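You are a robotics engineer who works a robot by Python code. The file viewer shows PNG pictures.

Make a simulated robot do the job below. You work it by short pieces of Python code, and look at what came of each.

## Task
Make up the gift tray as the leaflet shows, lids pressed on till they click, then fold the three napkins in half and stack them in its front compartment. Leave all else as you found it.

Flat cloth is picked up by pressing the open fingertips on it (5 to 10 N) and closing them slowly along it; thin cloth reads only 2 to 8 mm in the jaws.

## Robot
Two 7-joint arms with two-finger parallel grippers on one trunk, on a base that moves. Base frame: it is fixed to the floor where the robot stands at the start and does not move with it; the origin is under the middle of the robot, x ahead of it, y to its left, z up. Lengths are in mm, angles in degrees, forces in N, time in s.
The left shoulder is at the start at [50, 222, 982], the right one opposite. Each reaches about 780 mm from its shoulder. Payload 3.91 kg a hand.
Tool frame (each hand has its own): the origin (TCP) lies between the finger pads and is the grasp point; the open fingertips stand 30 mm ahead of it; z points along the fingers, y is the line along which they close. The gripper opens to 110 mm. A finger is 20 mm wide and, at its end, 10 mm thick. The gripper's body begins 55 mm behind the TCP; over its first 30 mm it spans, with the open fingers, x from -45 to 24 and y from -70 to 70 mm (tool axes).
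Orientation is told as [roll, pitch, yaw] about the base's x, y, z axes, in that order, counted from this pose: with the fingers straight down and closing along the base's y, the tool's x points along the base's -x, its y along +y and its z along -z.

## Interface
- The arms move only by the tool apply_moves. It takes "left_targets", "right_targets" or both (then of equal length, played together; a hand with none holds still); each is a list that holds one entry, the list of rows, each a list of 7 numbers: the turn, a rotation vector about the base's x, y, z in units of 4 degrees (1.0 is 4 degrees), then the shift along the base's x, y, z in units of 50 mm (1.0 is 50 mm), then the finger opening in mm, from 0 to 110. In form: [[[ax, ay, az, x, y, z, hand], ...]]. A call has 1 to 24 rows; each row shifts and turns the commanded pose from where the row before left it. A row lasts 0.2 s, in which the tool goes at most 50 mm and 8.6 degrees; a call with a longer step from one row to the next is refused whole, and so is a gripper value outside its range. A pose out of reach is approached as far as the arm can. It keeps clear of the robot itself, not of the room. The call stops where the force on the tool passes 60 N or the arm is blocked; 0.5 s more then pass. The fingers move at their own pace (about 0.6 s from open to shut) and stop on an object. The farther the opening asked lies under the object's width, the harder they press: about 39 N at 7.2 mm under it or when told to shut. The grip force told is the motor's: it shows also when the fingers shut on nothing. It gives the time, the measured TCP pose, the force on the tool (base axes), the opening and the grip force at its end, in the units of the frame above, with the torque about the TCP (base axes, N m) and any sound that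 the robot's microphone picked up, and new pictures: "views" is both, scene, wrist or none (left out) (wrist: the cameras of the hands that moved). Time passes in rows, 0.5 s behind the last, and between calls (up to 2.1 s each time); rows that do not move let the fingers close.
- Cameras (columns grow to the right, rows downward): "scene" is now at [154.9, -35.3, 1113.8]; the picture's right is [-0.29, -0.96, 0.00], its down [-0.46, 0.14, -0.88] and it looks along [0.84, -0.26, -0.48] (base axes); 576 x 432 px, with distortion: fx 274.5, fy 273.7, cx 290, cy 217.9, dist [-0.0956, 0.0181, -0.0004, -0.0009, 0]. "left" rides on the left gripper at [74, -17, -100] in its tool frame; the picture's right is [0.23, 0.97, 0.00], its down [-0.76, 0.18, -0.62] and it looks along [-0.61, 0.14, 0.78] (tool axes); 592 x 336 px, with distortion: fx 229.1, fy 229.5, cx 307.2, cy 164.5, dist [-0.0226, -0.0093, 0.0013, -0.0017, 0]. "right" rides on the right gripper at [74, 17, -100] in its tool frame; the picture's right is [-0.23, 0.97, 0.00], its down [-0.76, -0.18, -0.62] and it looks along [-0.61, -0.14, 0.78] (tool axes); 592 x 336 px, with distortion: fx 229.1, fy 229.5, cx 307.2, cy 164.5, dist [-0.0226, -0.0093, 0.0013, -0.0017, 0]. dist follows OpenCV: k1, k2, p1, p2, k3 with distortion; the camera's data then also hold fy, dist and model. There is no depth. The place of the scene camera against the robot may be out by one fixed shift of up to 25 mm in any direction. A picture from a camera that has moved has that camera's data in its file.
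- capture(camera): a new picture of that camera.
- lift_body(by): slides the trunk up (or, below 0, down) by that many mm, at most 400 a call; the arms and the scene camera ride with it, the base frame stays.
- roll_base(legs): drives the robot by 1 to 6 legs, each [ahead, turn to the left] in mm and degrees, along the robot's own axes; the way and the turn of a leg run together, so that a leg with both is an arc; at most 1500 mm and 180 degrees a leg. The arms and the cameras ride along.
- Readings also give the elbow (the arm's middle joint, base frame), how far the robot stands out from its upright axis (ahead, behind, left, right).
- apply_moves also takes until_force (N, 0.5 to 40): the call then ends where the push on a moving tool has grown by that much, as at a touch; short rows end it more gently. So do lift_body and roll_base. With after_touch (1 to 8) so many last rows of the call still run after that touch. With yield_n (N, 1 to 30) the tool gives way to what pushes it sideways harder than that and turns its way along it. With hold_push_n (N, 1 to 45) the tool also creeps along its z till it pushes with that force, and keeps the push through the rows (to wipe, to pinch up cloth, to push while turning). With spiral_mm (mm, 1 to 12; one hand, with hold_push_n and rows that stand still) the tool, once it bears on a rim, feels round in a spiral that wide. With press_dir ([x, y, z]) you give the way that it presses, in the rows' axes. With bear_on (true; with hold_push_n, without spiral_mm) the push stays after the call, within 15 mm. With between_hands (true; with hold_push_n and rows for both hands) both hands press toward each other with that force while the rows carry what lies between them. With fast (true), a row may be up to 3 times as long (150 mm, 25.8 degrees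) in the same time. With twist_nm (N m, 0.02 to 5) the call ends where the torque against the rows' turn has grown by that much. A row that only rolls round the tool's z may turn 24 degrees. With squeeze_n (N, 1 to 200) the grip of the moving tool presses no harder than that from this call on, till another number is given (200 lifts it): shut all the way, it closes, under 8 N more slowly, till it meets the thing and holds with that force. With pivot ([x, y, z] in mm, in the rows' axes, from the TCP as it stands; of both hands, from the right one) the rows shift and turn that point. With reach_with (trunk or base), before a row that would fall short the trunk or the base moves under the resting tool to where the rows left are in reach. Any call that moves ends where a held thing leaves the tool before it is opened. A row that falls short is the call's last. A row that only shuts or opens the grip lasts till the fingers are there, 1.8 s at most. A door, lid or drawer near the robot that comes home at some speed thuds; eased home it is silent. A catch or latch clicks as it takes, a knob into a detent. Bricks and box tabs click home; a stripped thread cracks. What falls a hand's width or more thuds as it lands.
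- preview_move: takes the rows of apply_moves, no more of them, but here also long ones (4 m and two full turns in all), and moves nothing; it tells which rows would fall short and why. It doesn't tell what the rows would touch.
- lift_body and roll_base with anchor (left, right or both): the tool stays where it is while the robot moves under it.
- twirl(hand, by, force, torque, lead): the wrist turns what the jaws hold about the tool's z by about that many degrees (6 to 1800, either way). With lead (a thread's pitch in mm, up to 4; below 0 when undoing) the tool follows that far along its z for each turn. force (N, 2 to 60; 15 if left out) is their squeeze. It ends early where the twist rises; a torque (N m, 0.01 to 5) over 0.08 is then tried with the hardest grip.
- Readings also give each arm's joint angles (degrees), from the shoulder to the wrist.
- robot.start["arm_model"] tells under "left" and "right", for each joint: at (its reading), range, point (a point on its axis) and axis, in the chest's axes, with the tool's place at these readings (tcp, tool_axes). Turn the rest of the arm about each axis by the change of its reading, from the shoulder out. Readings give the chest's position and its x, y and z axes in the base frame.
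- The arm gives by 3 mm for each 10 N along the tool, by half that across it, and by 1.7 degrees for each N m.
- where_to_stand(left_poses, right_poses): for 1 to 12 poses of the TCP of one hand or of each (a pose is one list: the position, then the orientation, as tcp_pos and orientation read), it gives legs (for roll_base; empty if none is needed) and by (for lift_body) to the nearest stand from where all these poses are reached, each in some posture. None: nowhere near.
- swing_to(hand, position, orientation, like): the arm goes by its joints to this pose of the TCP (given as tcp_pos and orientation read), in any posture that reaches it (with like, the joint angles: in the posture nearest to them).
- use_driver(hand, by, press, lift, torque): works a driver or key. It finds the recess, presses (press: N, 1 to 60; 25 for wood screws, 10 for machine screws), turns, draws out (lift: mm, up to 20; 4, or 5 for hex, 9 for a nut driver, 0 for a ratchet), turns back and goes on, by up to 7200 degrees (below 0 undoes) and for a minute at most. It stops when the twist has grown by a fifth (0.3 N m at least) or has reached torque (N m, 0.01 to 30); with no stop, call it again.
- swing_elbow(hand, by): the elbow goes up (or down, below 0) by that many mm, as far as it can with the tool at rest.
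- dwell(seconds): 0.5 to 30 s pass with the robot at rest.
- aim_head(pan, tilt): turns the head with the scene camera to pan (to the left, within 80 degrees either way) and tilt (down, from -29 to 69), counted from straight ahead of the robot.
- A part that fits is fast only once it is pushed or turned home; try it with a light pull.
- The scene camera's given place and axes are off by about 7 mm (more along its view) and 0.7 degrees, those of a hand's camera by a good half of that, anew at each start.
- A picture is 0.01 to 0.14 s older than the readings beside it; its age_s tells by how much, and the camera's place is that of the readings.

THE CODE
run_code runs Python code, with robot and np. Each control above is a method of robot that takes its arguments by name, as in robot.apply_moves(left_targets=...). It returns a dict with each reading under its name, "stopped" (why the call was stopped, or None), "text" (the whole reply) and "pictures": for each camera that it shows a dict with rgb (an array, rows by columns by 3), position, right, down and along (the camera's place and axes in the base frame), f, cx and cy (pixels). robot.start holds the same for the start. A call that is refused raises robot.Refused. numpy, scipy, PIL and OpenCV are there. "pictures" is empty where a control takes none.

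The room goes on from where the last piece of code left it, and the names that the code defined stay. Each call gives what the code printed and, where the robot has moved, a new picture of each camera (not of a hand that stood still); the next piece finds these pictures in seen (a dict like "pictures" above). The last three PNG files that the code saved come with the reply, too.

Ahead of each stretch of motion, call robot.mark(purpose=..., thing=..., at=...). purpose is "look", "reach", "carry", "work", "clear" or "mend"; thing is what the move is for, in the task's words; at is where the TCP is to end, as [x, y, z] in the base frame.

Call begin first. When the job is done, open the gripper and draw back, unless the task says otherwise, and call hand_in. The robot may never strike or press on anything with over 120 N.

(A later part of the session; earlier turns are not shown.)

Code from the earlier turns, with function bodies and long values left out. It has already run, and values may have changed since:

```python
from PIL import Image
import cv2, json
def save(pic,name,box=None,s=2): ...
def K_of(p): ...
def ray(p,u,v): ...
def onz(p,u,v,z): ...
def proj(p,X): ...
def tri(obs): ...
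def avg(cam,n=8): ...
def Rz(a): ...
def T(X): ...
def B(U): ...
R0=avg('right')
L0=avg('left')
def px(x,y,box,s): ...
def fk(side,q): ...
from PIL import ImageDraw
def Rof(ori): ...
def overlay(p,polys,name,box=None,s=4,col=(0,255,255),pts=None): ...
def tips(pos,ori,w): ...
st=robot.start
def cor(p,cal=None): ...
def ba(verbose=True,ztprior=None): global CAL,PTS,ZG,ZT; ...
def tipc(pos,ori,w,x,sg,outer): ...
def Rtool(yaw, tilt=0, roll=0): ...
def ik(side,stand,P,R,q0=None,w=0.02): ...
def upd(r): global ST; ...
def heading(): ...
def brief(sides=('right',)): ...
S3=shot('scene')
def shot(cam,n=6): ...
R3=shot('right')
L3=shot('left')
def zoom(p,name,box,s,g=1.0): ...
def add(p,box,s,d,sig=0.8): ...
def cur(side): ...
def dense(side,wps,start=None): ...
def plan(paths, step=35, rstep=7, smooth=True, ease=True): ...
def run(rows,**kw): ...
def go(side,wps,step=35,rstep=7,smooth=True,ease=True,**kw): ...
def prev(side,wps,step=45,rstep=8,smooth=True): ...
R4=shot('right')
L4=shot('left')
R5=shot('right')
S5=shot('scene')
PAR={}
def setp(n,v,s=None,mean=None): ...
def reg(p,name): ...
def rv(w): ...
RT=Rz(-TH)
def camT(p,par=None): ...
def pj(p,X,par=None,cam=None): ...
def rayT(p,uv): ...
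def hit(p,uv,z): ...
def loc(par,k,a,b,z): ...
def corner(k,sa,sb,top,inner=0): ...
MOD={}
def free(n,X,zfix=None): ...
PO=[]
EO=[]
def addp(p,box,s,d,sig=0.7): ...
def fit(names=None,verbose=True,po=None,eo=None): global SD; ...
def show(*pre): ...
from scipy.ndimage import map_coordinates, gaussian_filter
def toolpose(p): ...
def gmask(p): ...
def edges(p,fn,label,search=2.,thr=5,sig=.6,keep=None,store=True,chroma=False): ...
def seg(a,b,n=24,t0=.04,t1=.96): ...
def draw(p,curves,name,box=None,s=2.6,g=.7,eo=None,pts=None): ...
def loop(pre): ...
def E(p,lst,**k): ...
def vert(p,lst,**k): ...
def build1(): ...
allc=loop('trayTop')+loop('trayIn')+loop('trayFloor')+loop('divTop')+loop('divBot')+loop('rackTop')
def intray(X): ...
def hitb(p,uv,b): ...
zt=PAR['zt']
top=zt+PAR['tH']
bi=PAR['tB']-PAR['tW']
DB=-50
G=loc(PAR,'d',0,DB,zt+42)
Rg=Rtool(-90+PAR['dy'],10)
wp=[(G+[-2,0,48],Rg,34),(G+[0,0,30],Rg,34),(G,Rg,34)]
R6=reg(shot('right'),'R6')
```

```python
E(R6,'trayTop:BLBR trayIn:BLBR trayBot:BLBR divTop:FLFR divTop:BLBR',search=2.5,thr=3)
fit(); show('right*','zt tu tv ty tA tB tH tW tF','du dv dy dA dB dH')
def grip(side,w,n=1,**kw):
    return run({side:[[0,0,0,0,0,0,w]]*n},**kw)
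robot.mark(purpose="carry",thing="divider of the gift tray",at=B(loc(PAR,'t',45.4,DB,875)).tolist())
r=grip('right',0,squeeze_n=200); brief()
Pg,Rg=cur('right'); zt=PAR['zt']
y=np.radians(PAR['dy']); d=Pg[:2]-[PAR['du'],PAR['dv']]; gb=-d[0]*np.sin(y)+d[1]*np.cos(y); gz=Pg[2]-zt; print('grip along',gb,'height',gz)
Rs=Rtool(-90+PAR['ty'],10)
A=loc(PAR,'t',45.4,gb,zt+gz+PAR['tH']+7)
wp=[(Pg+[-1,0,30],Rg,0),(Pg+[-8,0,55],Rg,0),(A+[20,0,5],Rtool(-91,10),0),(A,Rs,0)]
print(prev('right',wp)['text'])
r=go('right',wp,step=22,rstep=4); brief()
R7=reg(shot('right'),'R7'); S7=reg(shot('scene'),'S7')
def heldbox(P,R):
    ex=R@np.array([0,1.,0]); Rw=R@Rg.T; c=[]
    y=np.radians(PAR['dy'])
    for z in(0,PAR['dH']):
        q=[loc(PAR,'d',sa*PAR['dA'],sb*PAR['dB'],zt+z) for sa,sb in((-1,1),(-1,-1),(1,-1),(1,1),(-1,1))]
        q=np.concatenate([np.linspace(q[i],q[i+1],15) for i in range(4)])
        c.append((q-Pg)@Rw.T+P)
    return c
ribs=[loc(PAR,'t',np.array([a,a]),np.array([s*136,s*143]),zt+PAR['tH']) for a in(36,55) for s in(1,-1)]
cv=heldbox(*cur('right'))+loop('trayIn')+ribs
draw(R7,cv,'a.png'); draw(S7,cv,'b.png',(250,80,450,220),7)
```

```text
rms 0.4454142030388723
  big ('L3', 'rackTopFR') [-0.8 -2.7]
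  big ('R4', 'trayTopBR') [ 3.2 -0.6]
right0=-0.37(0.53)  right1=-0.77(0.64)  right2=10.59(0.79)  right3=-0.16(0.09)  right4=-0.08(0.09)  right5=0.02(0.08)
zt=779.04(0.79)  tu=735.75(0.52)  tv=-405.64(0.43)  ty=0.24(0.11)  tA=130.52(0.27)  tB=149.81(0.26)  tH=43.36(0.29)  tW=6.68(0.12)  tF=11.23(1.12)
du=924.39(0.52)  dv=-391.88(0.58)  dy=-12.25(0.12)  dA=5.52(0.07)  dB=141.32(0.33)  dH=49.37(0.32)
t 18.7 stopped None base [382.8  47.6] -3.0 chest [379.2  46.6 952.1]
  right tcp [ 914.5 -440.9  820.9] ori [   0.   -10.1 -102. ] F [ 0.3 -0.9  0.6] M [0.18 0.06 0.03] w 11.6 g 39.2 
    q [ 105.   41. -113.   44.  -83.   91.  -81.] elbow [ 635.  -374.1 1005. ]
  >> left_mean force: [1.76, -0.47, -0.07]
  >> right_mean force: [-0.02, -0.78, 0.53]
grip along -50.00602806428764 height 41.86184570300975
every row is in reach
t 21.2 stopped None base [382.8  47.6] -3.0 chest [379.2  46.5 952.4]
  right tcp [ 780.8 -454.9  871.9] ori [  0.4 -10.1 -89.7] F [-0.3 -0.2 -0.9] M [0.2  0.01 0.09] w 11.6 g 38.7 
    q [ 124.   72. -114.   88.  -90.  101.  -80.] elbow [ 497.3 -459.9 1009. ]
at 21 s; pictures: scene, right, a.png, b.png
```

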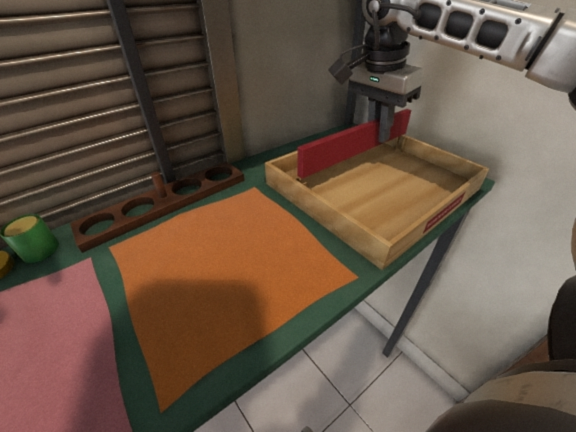

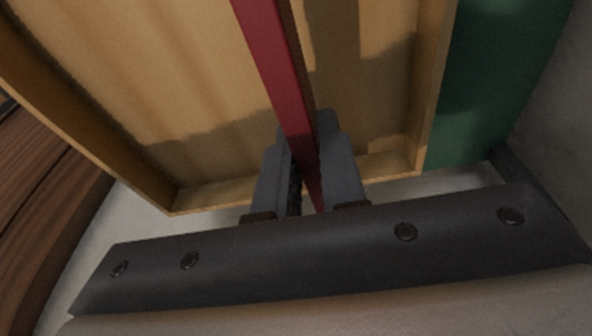

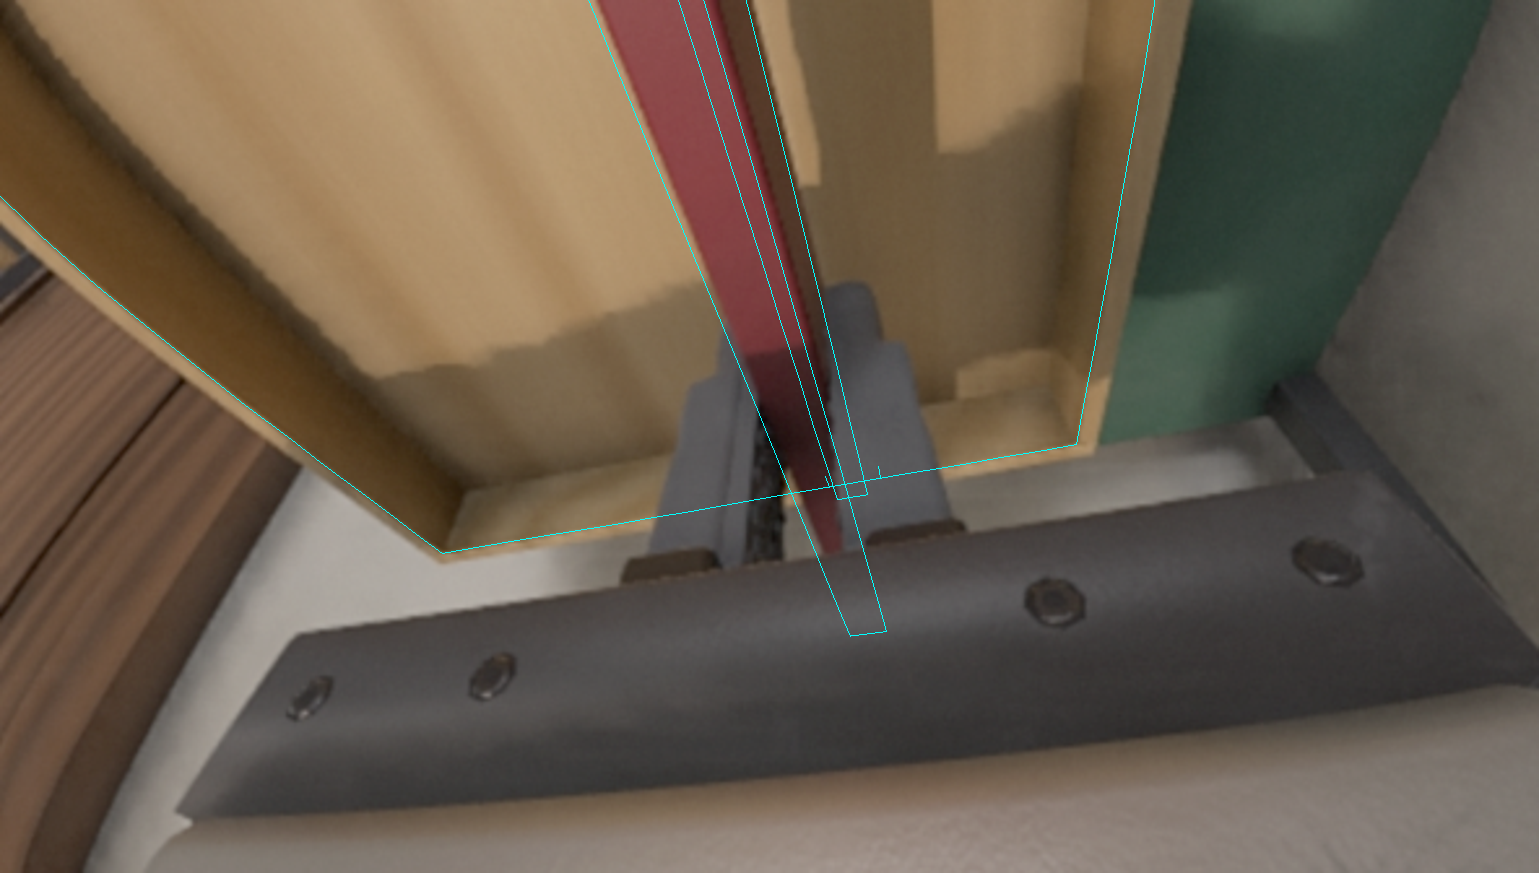

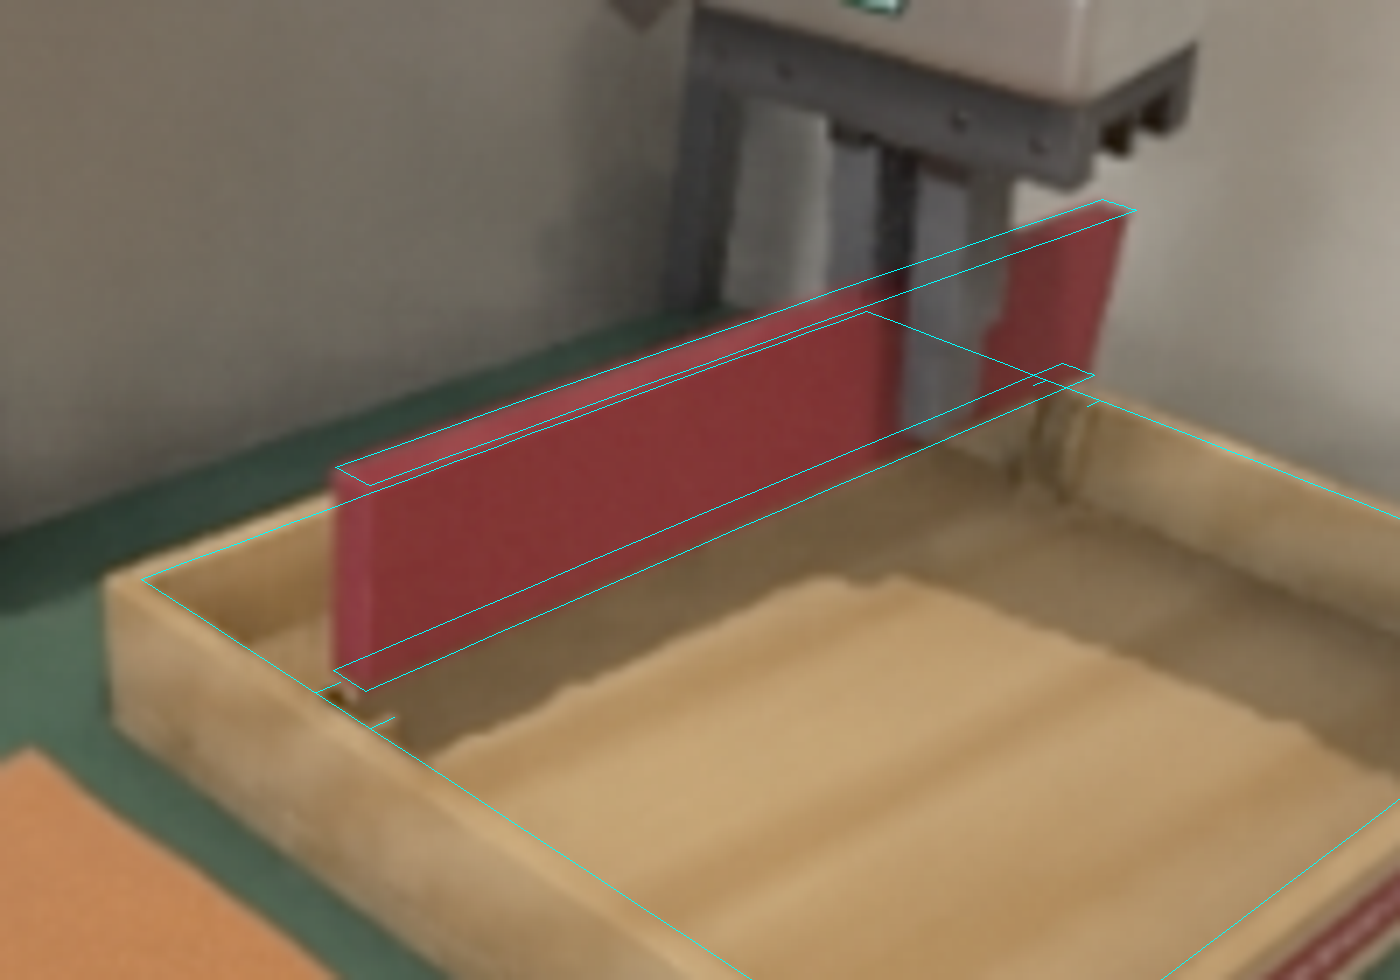

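```python
Z=loc(PAR,'t',45.4,gb-.3,zt+gz+9)
robot.mark(purpose="carry",thing="divider of the gift tray",at=B(Z).tolist())
r=go('right',[(np.r_[Z[:2],868],Rs,0),(Z,Rs,0)],step=5,until_force=7,ease=False); brief(); print(r['text'][:400])
print('bottom over table',cur('right')[0][2]-gz-zt)
S8=reg(shot('scene'),'S8'); draw(S8,heldbox(*cur('right')),'b.png',(250,80,450,220),7)
```

```text
t 22.6 stopped stopped in row 5 (right hand): the force on the tool changed by as much as was asked; the commanded pose now lies on the row's line, as far along as the tool got base [382.8  47.5] -3.0 chest [379.2  46.5 952.3]
  right tcp [ 781.9 -455.9  861.5] ori [  0.  -10.2 -89.7] F [-0.1 -0.4 -1.1] M [0.11 0.12 0.05] w 11.6 g 38.8 
    q [ 123.   72. -114.   88.  -90.  100.  -80.] elbow [ 498.2 -459.6 1006. ]
time_s: 22.6
left_tcp_pos: [778.2, -107.0, 1003.0]
left_orientation: [0.0, 0.0, -20.5]
left_wrist_force: [1.3, -0.1, -1.0]
left_torque: [-0.03, 0.17, 0.03]
left_width: 110.2
left_grasp_force: 0.1
left_joint angles: [135.2, 28.8, -103.4, 92.8, -50.5, 97.9, -117.9]
left_elbow: [726.0, 172.0, 1141.0]
right_tcp_pos: [610.9, -667.8, 861.5]
right_orientation: [0.0, -10.2, -107.0]
right_wrist_force: [-0.
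bottom over table 40.60000000000002
at 23 s; pictures: scene, right, b.png
```

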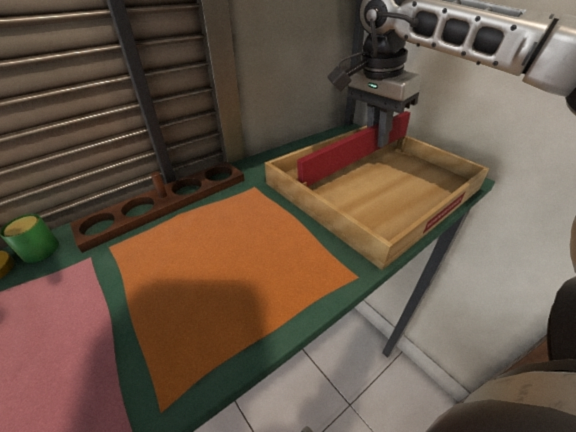

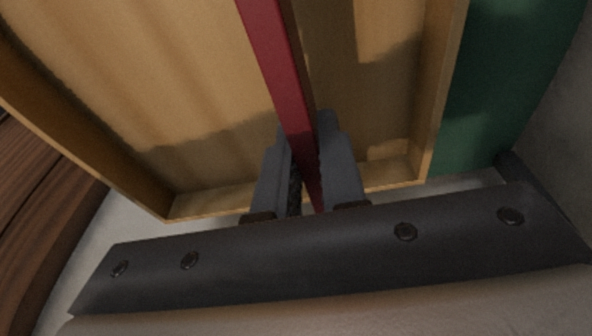

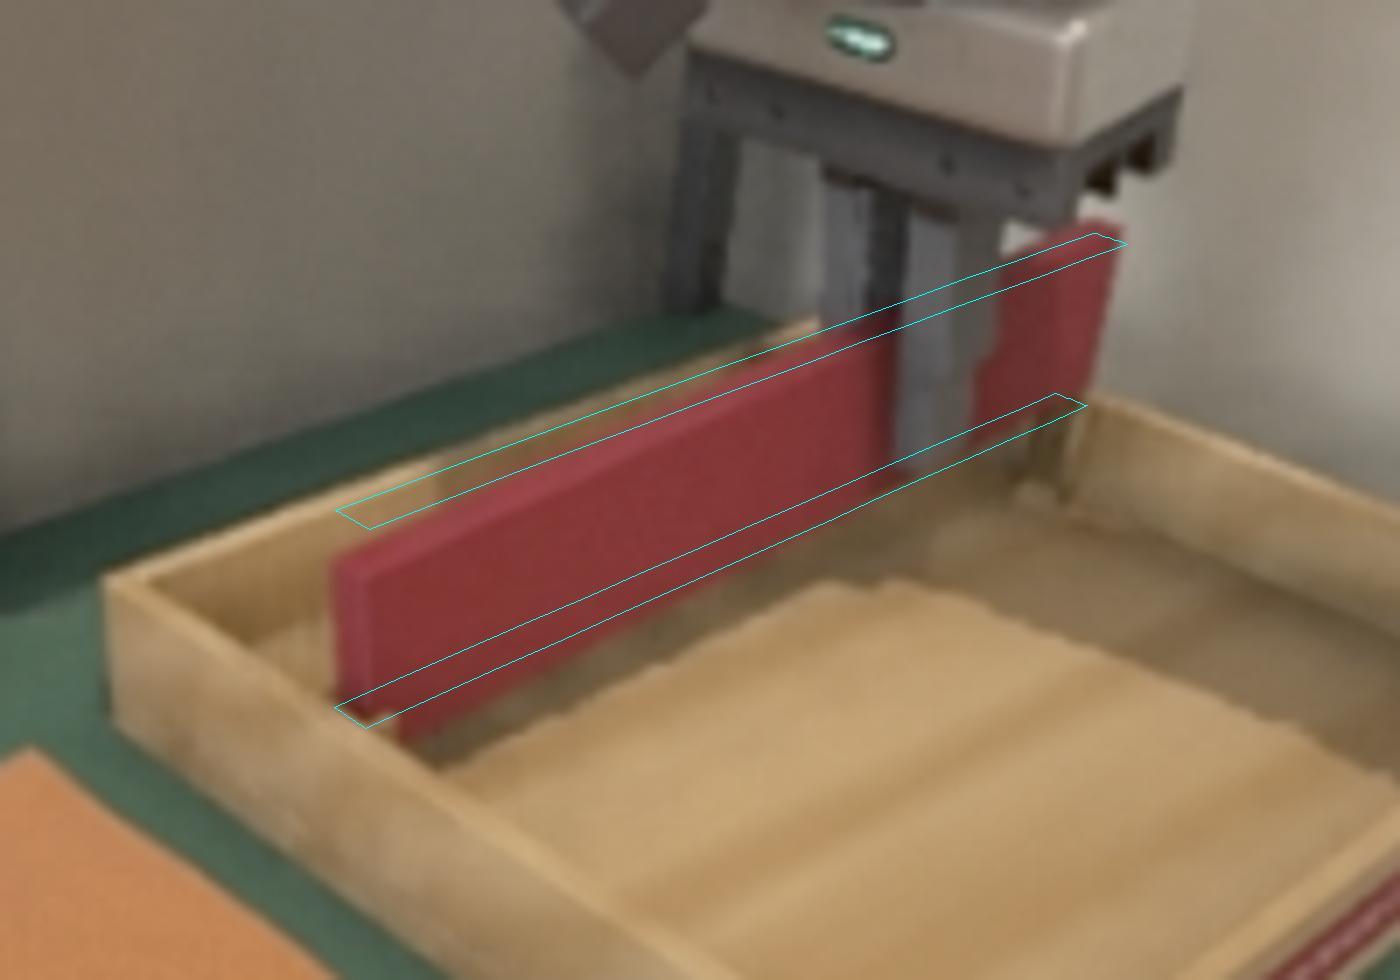

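```python
R8=reg(shot('right'),'R8')
E(R7,'trayTop:BLBR trayIn:BLBR trayTop:FRBR trayTop:FLFR',search=2); E(R8,'trayTop:BLBR trayIn:BLBR trayTop:FRBR trayTop:FLFR',search=2)
for p in(S7,S8): E(p,'trayBot:FLBL trayTop:FRBR',search=1.5); vert(p,'tray:BL'); E(p,'trayTop:BLBR',search=1.5,keep=lambda x,y:x<295)
def heldmodel(k,X,pitch):
    for n,v in zip('uvz',X): setp(k+n,v,10)
    setp(k+'y',PAR['ty'],.5); setp(k+'p',pitch,5); setp(k+'r',0,.5)
    for tb,z in(('Top',1),('Bot',0)):
        for fb,sa in(('F',-1),('B',1)):
            for lr,sb in(('L',1),('R',-1)):
                MOD[k+tb+fb+lr]=lambda par,z=z,sa=sa,sb=sb:np.array([par[k+'u'],par[k+'v'],par[k+'z']])+rv(np.array([par[k+'p'],par[k+'r'],par[k+'y']]))@np.array([sa*par['dA'],sb*par['dB'],z*par['dH']])
heldmodel('h7',loc(PAR,'t',45.4,.5,zt+51),0); heldmodel('h8',loc(PAR,'t',45.4,0,zt+37),-3.5)
n0=len(EO)
for it in range(3):
    del EO[n0:]
    for p,q,k in((S7,R7,'h7'),(S8,R8,'h8')):
        E(p,f'{k}Top:BLBR {k}Bot:FLFR',search=1.6,keep=lambda x,y:310<x<362 or 395<x<410,chroma=True)
        edges(p,seg(k+'TopBL',k+'BotBL',8,.1,.7),'vBL',search=1.6,chroma=True); edges(p,seg(k+'TopFR',k+'BotFR',8,.1,.8),'vFR',search=1.6,chroma=True)
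        E(q,f'{k}Top:FLFR {k}Top:BLBR {k}Bot:BLBR',search=3,thr=3)
    fit(verbose=it==2)
show('right*','zt tu tv ty tA tB tH tW tF','du dv dy dA dB dH','h7*','h8*'); zt=PAR['zt']
for k in('h7','h8'):
    print(k,[intray((MOD[k+'BotF'+s](PAR)+MOD[k+'BotB'+s](PAR))/2) for s in'LR'])
ribs=[loc(PAR,'t',np.array([a,a]),np.array([s*136,s*143]),zt+PAR['tH']) for a in(36,55) for s in(1,-1)]
draw(S8,loop('h8Top')+loop('h8Bot')+loop('trayIn')+ribs,'a.png',(280,95,430,200),10)
zoom(S8,'b.png',(385,105,425,160),18,.8)
draw(R8,loop('h8Top')+loop('h8Bot')+loop('trayIn')+ribs,'c.png',(200,0,450,230),4.5)
```

```text
rms 0.42678755811128294
  big ('L3', 'rackTopFR') [-0.8 -2.7]
  big ('R4', 'trayTopBR') [ 3.  -0.7]
  big ('S4', 'trayTopFL') [-2.2  0.2]
right0=-0.40(0.49)  right1=-0.91(0.61)  right2=10.67(0.72)  right3=-0.16(0.07)  right4=-0.10(0.08)  right5=0.00(0.07)
zt=778.90(0.76)  tu=735.65(0.44)  tv=-405.86(0.38)  ty=0.23(0.10)  tA=130.57(0.25)  tB=149.83(0.25)  tH=43.48(0.25)  tW=6.67(0.10)  tF=11.36(1.11)
du=924.32(0.49)  dv=-392.00(0.56)  dy=-12.27(0.12)  dA=5.52(0.05)  dB=141.08(0.30)  dH=49.60(0.27)
h7u=781.08(0.50)  h7v=-404.73(0.88)  h7z=830.17(0.90)  h7y=0.53(0.16)  h7p=0.56(0.29)  h7r=-0.46(0.19)
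h8u=782.12(0.50)  h8v=-408.08(0.85)  h8z=816.40(0.92)  h8y=0.29(0.16)  h8p=-3.02(0.31)  h8r=-0.21(0.20)
h7 [array([ 44.7, 142. ,  52.6]), array([  46.2, -140.1,   49.9])]
h8 [array([ 46.3, 138.5,  30.1]), array([  46.6, -143.3,   44.9])]
at 23 s; pictures: a.png, b.png, c.png
```

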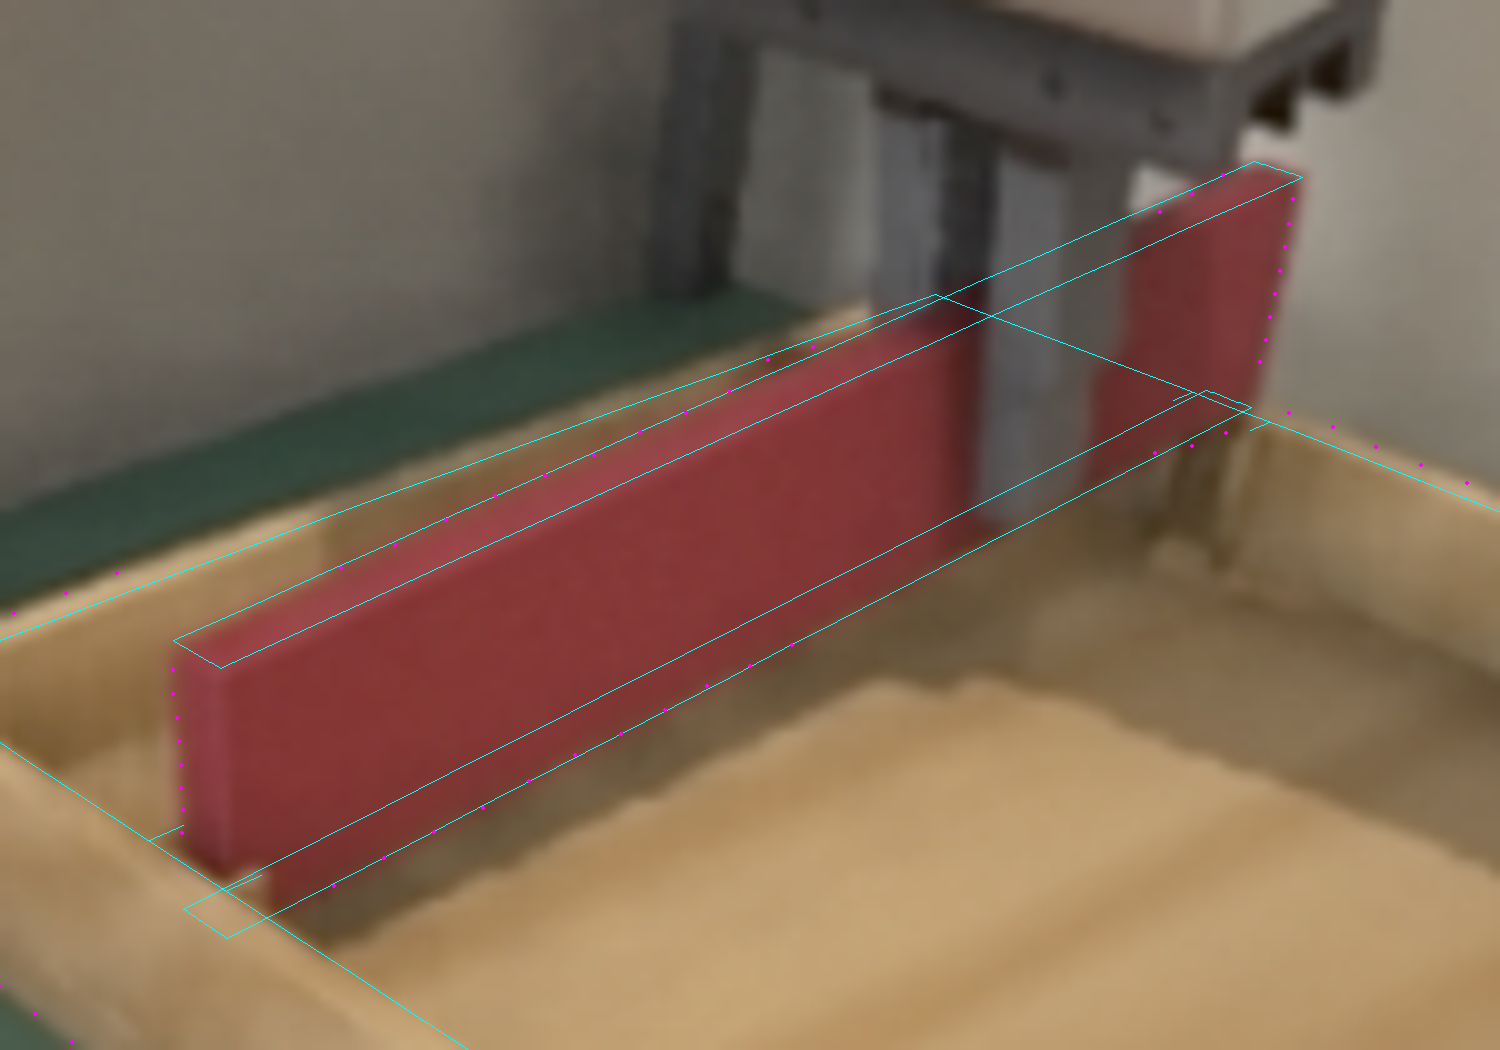

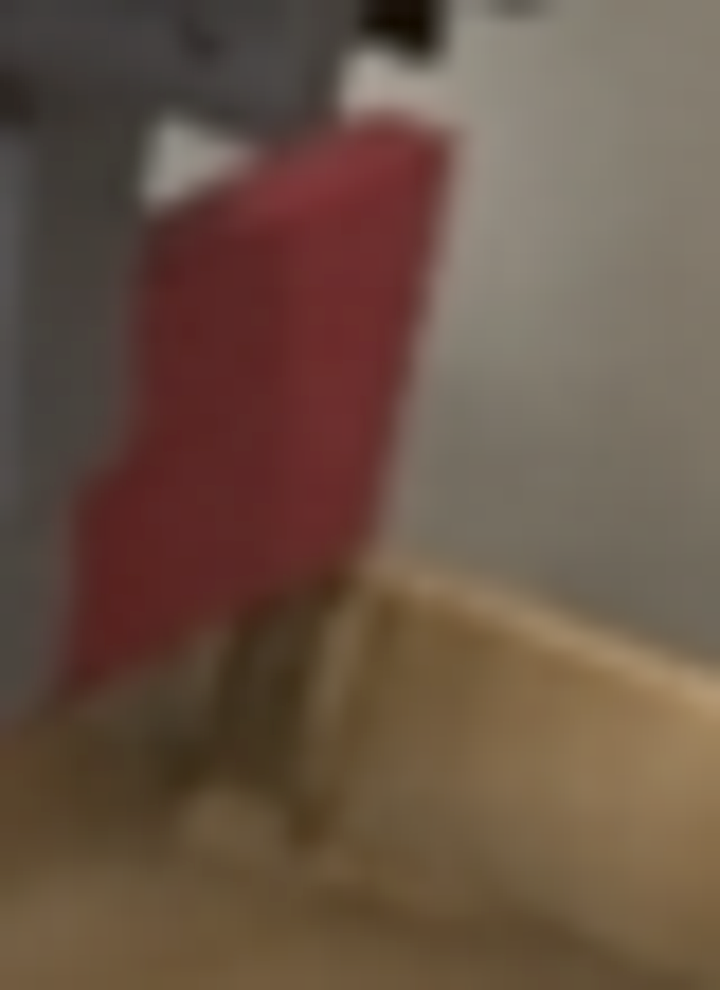

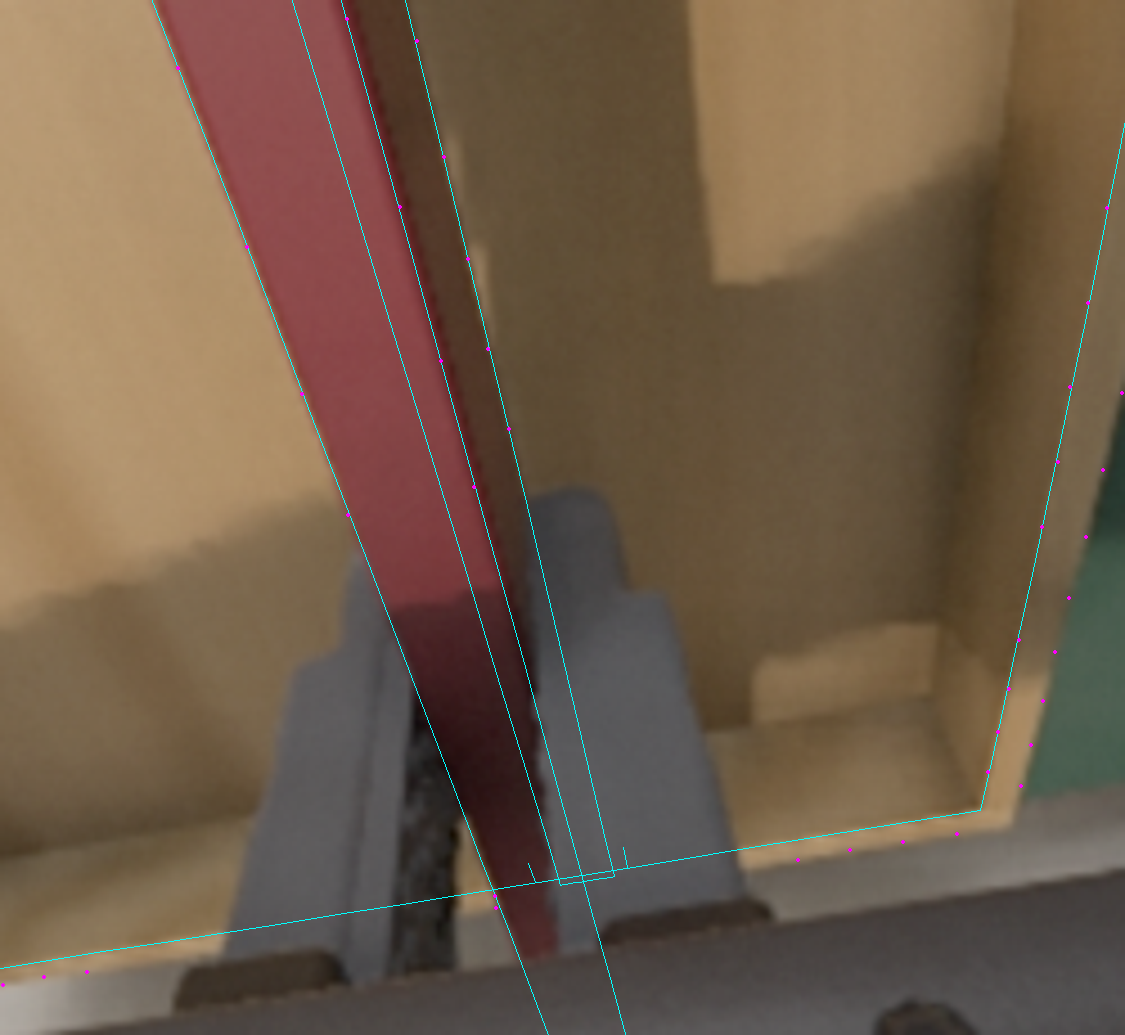

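```python
P0,R0_=cur('right'); Hc=np.array([PAR['h8u'],PAR['h8v'],PAR['h8z']]); Rh=rv(np.array([PAR['h8p'],0,PAR['h8y']]))
def tcp_for(C,Rd):
    Rw=Rd@Rh.T; return C+Rw@(P0-Hc), Rw@R0_
Rl=rv(np.array([0,0,PAR['ty']]))
w1=(P0+[-.9,2.7,.5],R0_,0)
w2=(*tcp_for(loc(PAR,'t',45.4,0.2,zt+29),Rl),0); w3=(*tcp_for(loc(PAR,'t',45.4,0.2,zt+9),Rl),0)
print(w1[0],w2[0],w3[0])
robot.mark(purpose="mend",thing="divider of the gift tray",at=B(w3[0]).tolist())
r=go('right',[w1,w2,w3],step=3,rstep=1,until_force=6,ease=False,smooth=False); brief()
S9=reg(shot('scene'),'S9')
MOD['_']=None
def divbox(C,Rd=Rl):
    c=[]
    for z in(0,PAR['dH']):
        q=[C+Rd@np.array([sa*PAR['dA'],sb*PAR['dB'],z]) for sa,sb in((-1,1),(-1,-1),(1,-1),(1,1),(-1,1))]
        c.append(np.concatenate([np.linspace(q[i],q[i+1],15) for i in range(4)]))
    return c
P1,R1=cur('right'); Rw=R1@R0_.T; C=P1+Rw@(Hc-P0); print('bottom centre',intray(C))
draw(S9,divbox(C,Rw@Rh),'a.png',(280,95,430,210),10)
```

```text
[ 781.  -453.2  862. ] [ 780.7 -455.6  850.4] [ 780.7 -455.6  830.4]
t 25.9 stopped stopped in row 12 (right hand): the force on the tool changed by as much as was asked; the commanded pose now lies on the row's line, as far along as the tool got base [382.7  47.5] -3.0 chest [379.2  46.6 952.4]
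  right tcp [ 780.9 -455.6  832.6] ori [  0.   -6.9 -89.8] F [-0.4 -1.1  1.3] M [ 0.32 -0.13  0.1 ] w 11.6 g 39.0 
    q [ 119.   73. -114.   88.  -89.   96.  -81.] elbow [ 495.  -462.7  996. ]
bottom centre [45.6  0.4 11.4]
at 26 s; pictures: scene, right, a.png
```

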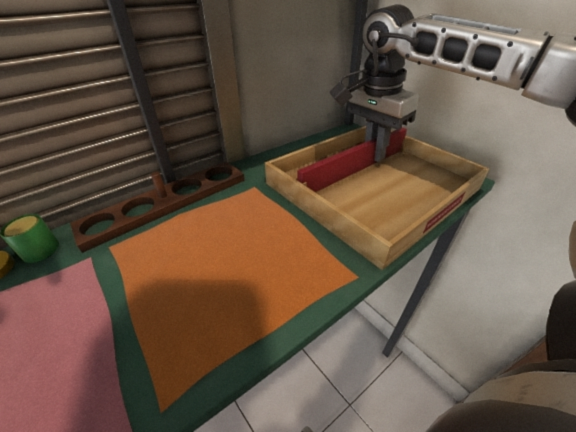

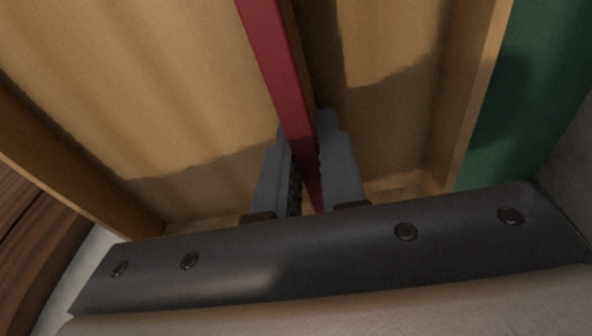

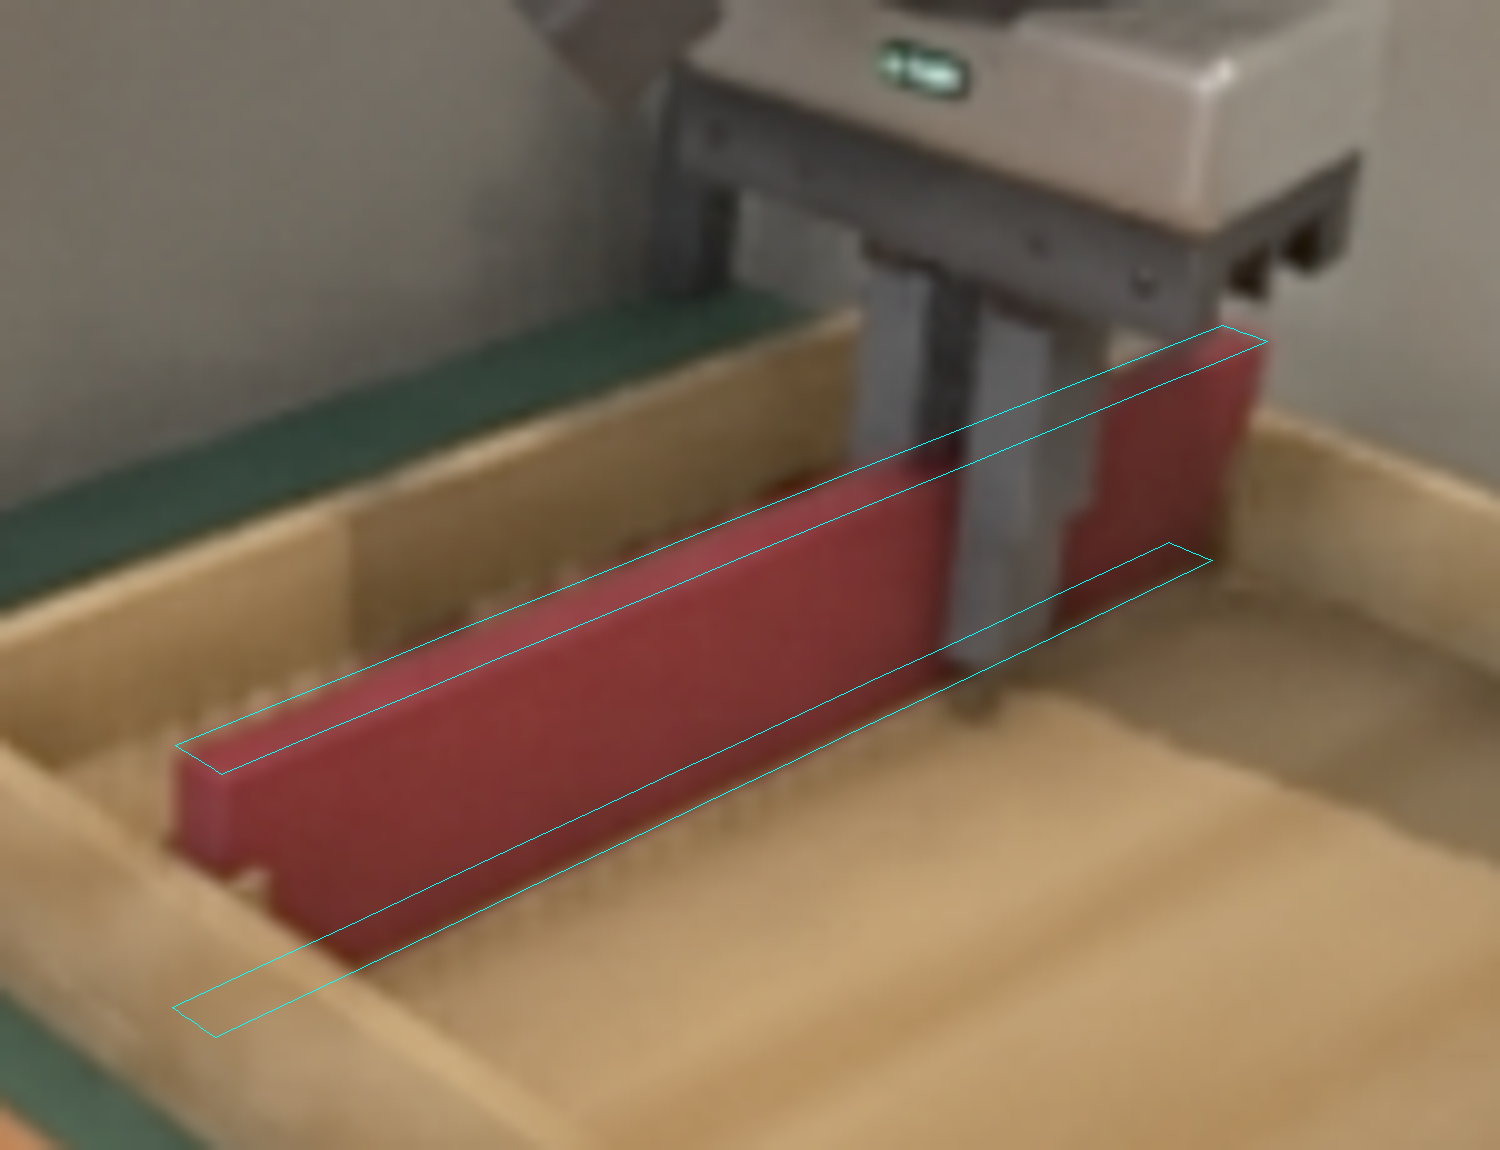

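```python
P1,R1=cur('right')
robot.mark(purpose="clear",thing="divider of the gift tray",at=B(P1+[0,0,48]).tolist())
r=grip('right',32)
wp=[(P1+[0,4,30],R1,32),(P1+[0,20,50],R1,34),((810,-280,890),Rtool(-50,18),40),((885,-90,895),Rtool(3,25),44)]
print(prev('right',wp)['text'])
robot.mark(purpose="reach",thing="pot holder of the gift tray",at=B([885,-90,895]).tolist())
r=go('right',wp,step=32,rstep=7); brief()
R10=reg(shot('right'),'R10');S10=reg(shot('scene'),'S10')
draw(R10,loop('rackTop')+loop('trayTop'),'a.png'); zoom(S10,'b.png',(40,90,440,290),3.8,.75)
```

```text
every row is in reach
t 30.2 stopped None base [382.8  47.6] -3.0 chest [379.2  46.6 952.5]
  right tcp [885.4 -90.  895.3] ori [ -0.2 -24.5   2.9] F [-0.5 -2.5 -0.2] M [ 0.36 -0.1   0.22] w 44.5 g 0.0 
    q [ 115.   32. -100.   98.  -90.   78. -120.] elbow [ 647.8 -334.5 1059. ]
at 30 s; pictures: scene, right, a.png, b.png
```

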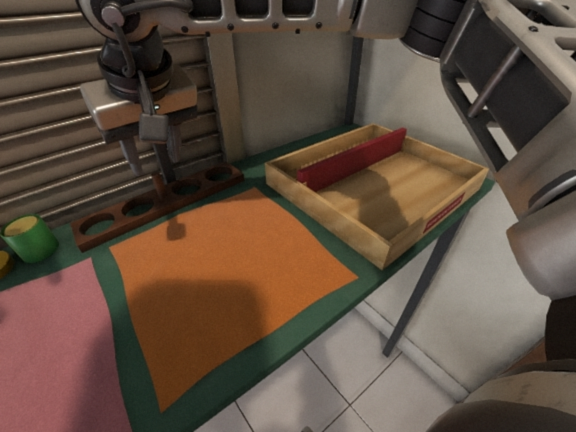

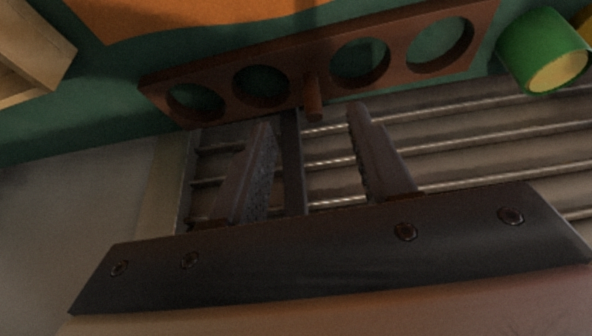

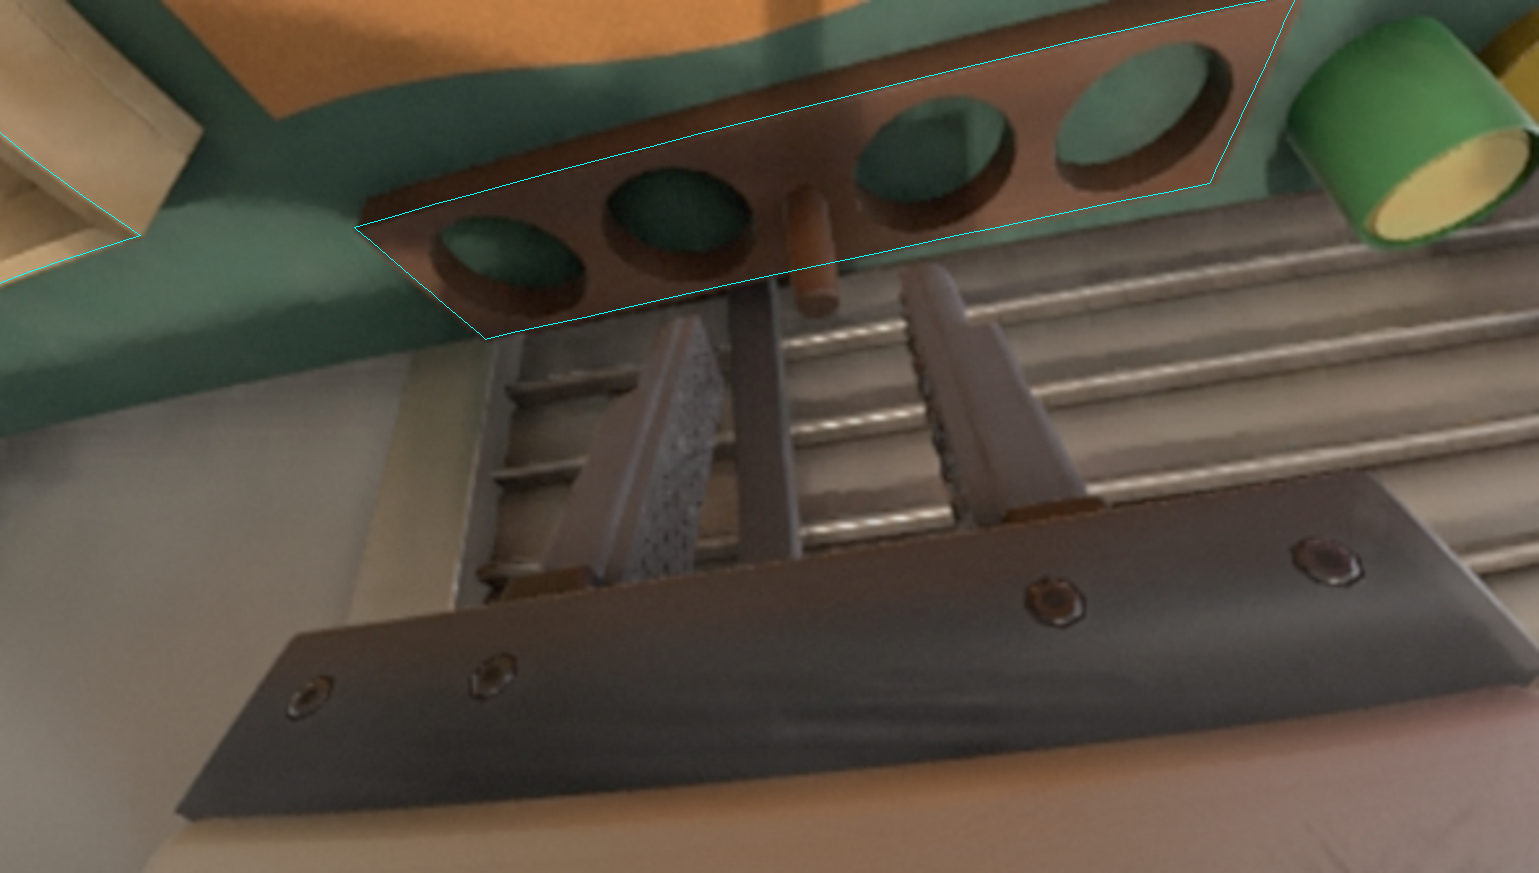

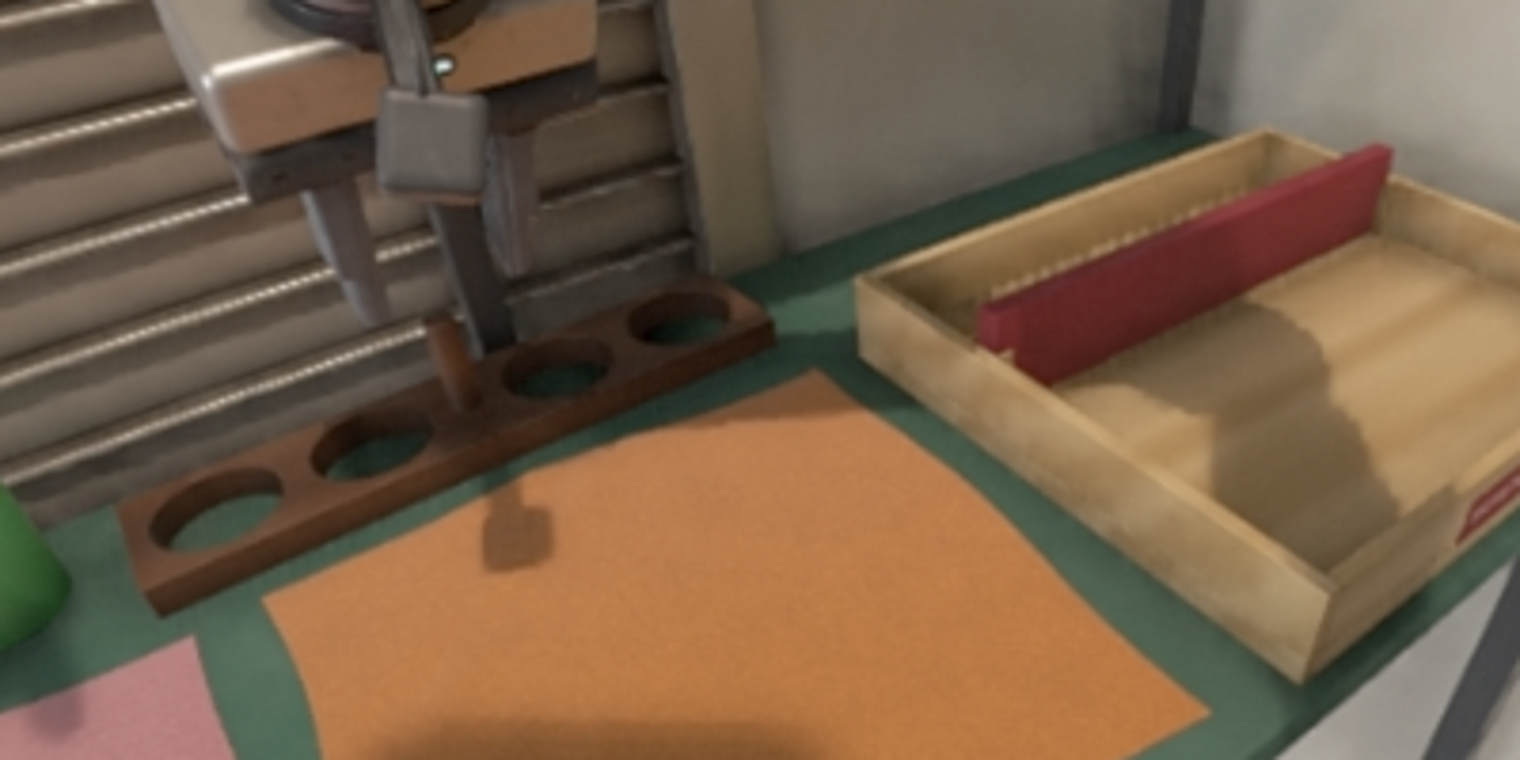

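```python
def circ(cfn,rn,a0=0,a1=360,n=48):
    t=np.radians(np.linspace(a0,a1,n)); U=np.c_[np.cos(t),np.sin(t),0*t]
    return lambda par:cfn(par)+par[rn]*U
def sil(p,cfn,rn,z0,z1,sg,n=8):
    o=camT(p)[0]; c=cfn(PAR); d=o[:2]-c[:2]; a=np.arctan2(d[1],d[0])+sg*np.arccos(PAR[rn]/np.linalg.norm(d))
    zz=np.linspace(z0,z1,n)
    return lambda par:cfn(par)+np.c_[par[rn]*np.cos(a)+0*zz,par[rn]*np.sin(a)+0*zz,zz]
def viewang(p,c):
    d=camT(p)[0][:2]-c[:2]; return np.degrees(np.arctan2(d[1],d[0]))
setp('hb1',104,5);setp('hb2',41,5);setp('hR',24.5,3);setp('pR',6,2);setp('pH',59,5)
HB=lambda par,i:[par['hb1'],par['hb2'],-par['hb2'],-par['hb1']][i]
def hole(k,i,top=1): return lambda par:loc(par,k,0,HB(par,i),(par[k+'z'] if k+'z' in par else par['zt'])+par['rH']*top)
def postc(k): return lambda par:loc(par,k,0,0,(par[k+'z'] if k+'z' in par else par['zt'])+par['pH'])
MOD['post']=postc('r')
PO[:]=[(o[0],MOD['post'],*o[2:]) if o[-1]=='post' else o for o in PO]
for i,xy in enumerate([(1145,115),(935,162),(678,223),(508,267)]): 
    X=hit(R10,px(*xy,(0,0),2.6),zt+13.7); print(X,np.linalg.norm(X[:2]-[PAR['ru'],PAR['rv']]))
# pots and lids
POT={'green':(923,106),'yellow':(919,235),'red':(919,365),'blue':(916,491)}; LID={'yellow':(924,171),'red':(926,300),'blue':(926,430),'green':(925,556)}
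for c,(u,v) in POT.items(): setp(f'P{c}u',u,15);setp(f'P{c}v',v,15)
for c,(u,v) in LID.items(): setp(f'D{c}u',u,15);setp(f'D{c}v',v,15)
setp('PR',23,3);setp('PH',50,6);setp('DR',26,3);setp('DH',12,4)
def cc(k,top,base=None): return lambda par:np.array([par[k+'u'],par[k+'v'],par['zt']+(base(par) if base else 0)+top*par[k[0]+'H']])
cv=loop('rackTop')+[circ(hole('r',i),'hR') for i in range(4)]+[circ(postc('r'),'pR')]
cp=[circ(cc('P'+c,t),'PR') for c in POT for t in(0,1)]+[circ(cc('D'+c,t),'DR') for c in LID for t in(0,1)]
draw(R10,cv+cp,'a.png',(120,0,592,150),3.3); draw(L4,cv+cp,'b.png',(200,110,540,220),4.6); draw(S3,cv+cp,'c.png',(0,200,270,360),5.6)
```

```text
[917.5  22.1 792.6] 109.60367165877388
[920.9 -42.7 792.6] 44.783717749546746
[ 925.5 -129.6  792.6] 42.402095554492604
[ 929.9 -194.6  792.6] 107.49129853149182
at 30 s; pictures: a.png, b.png, c.png
```

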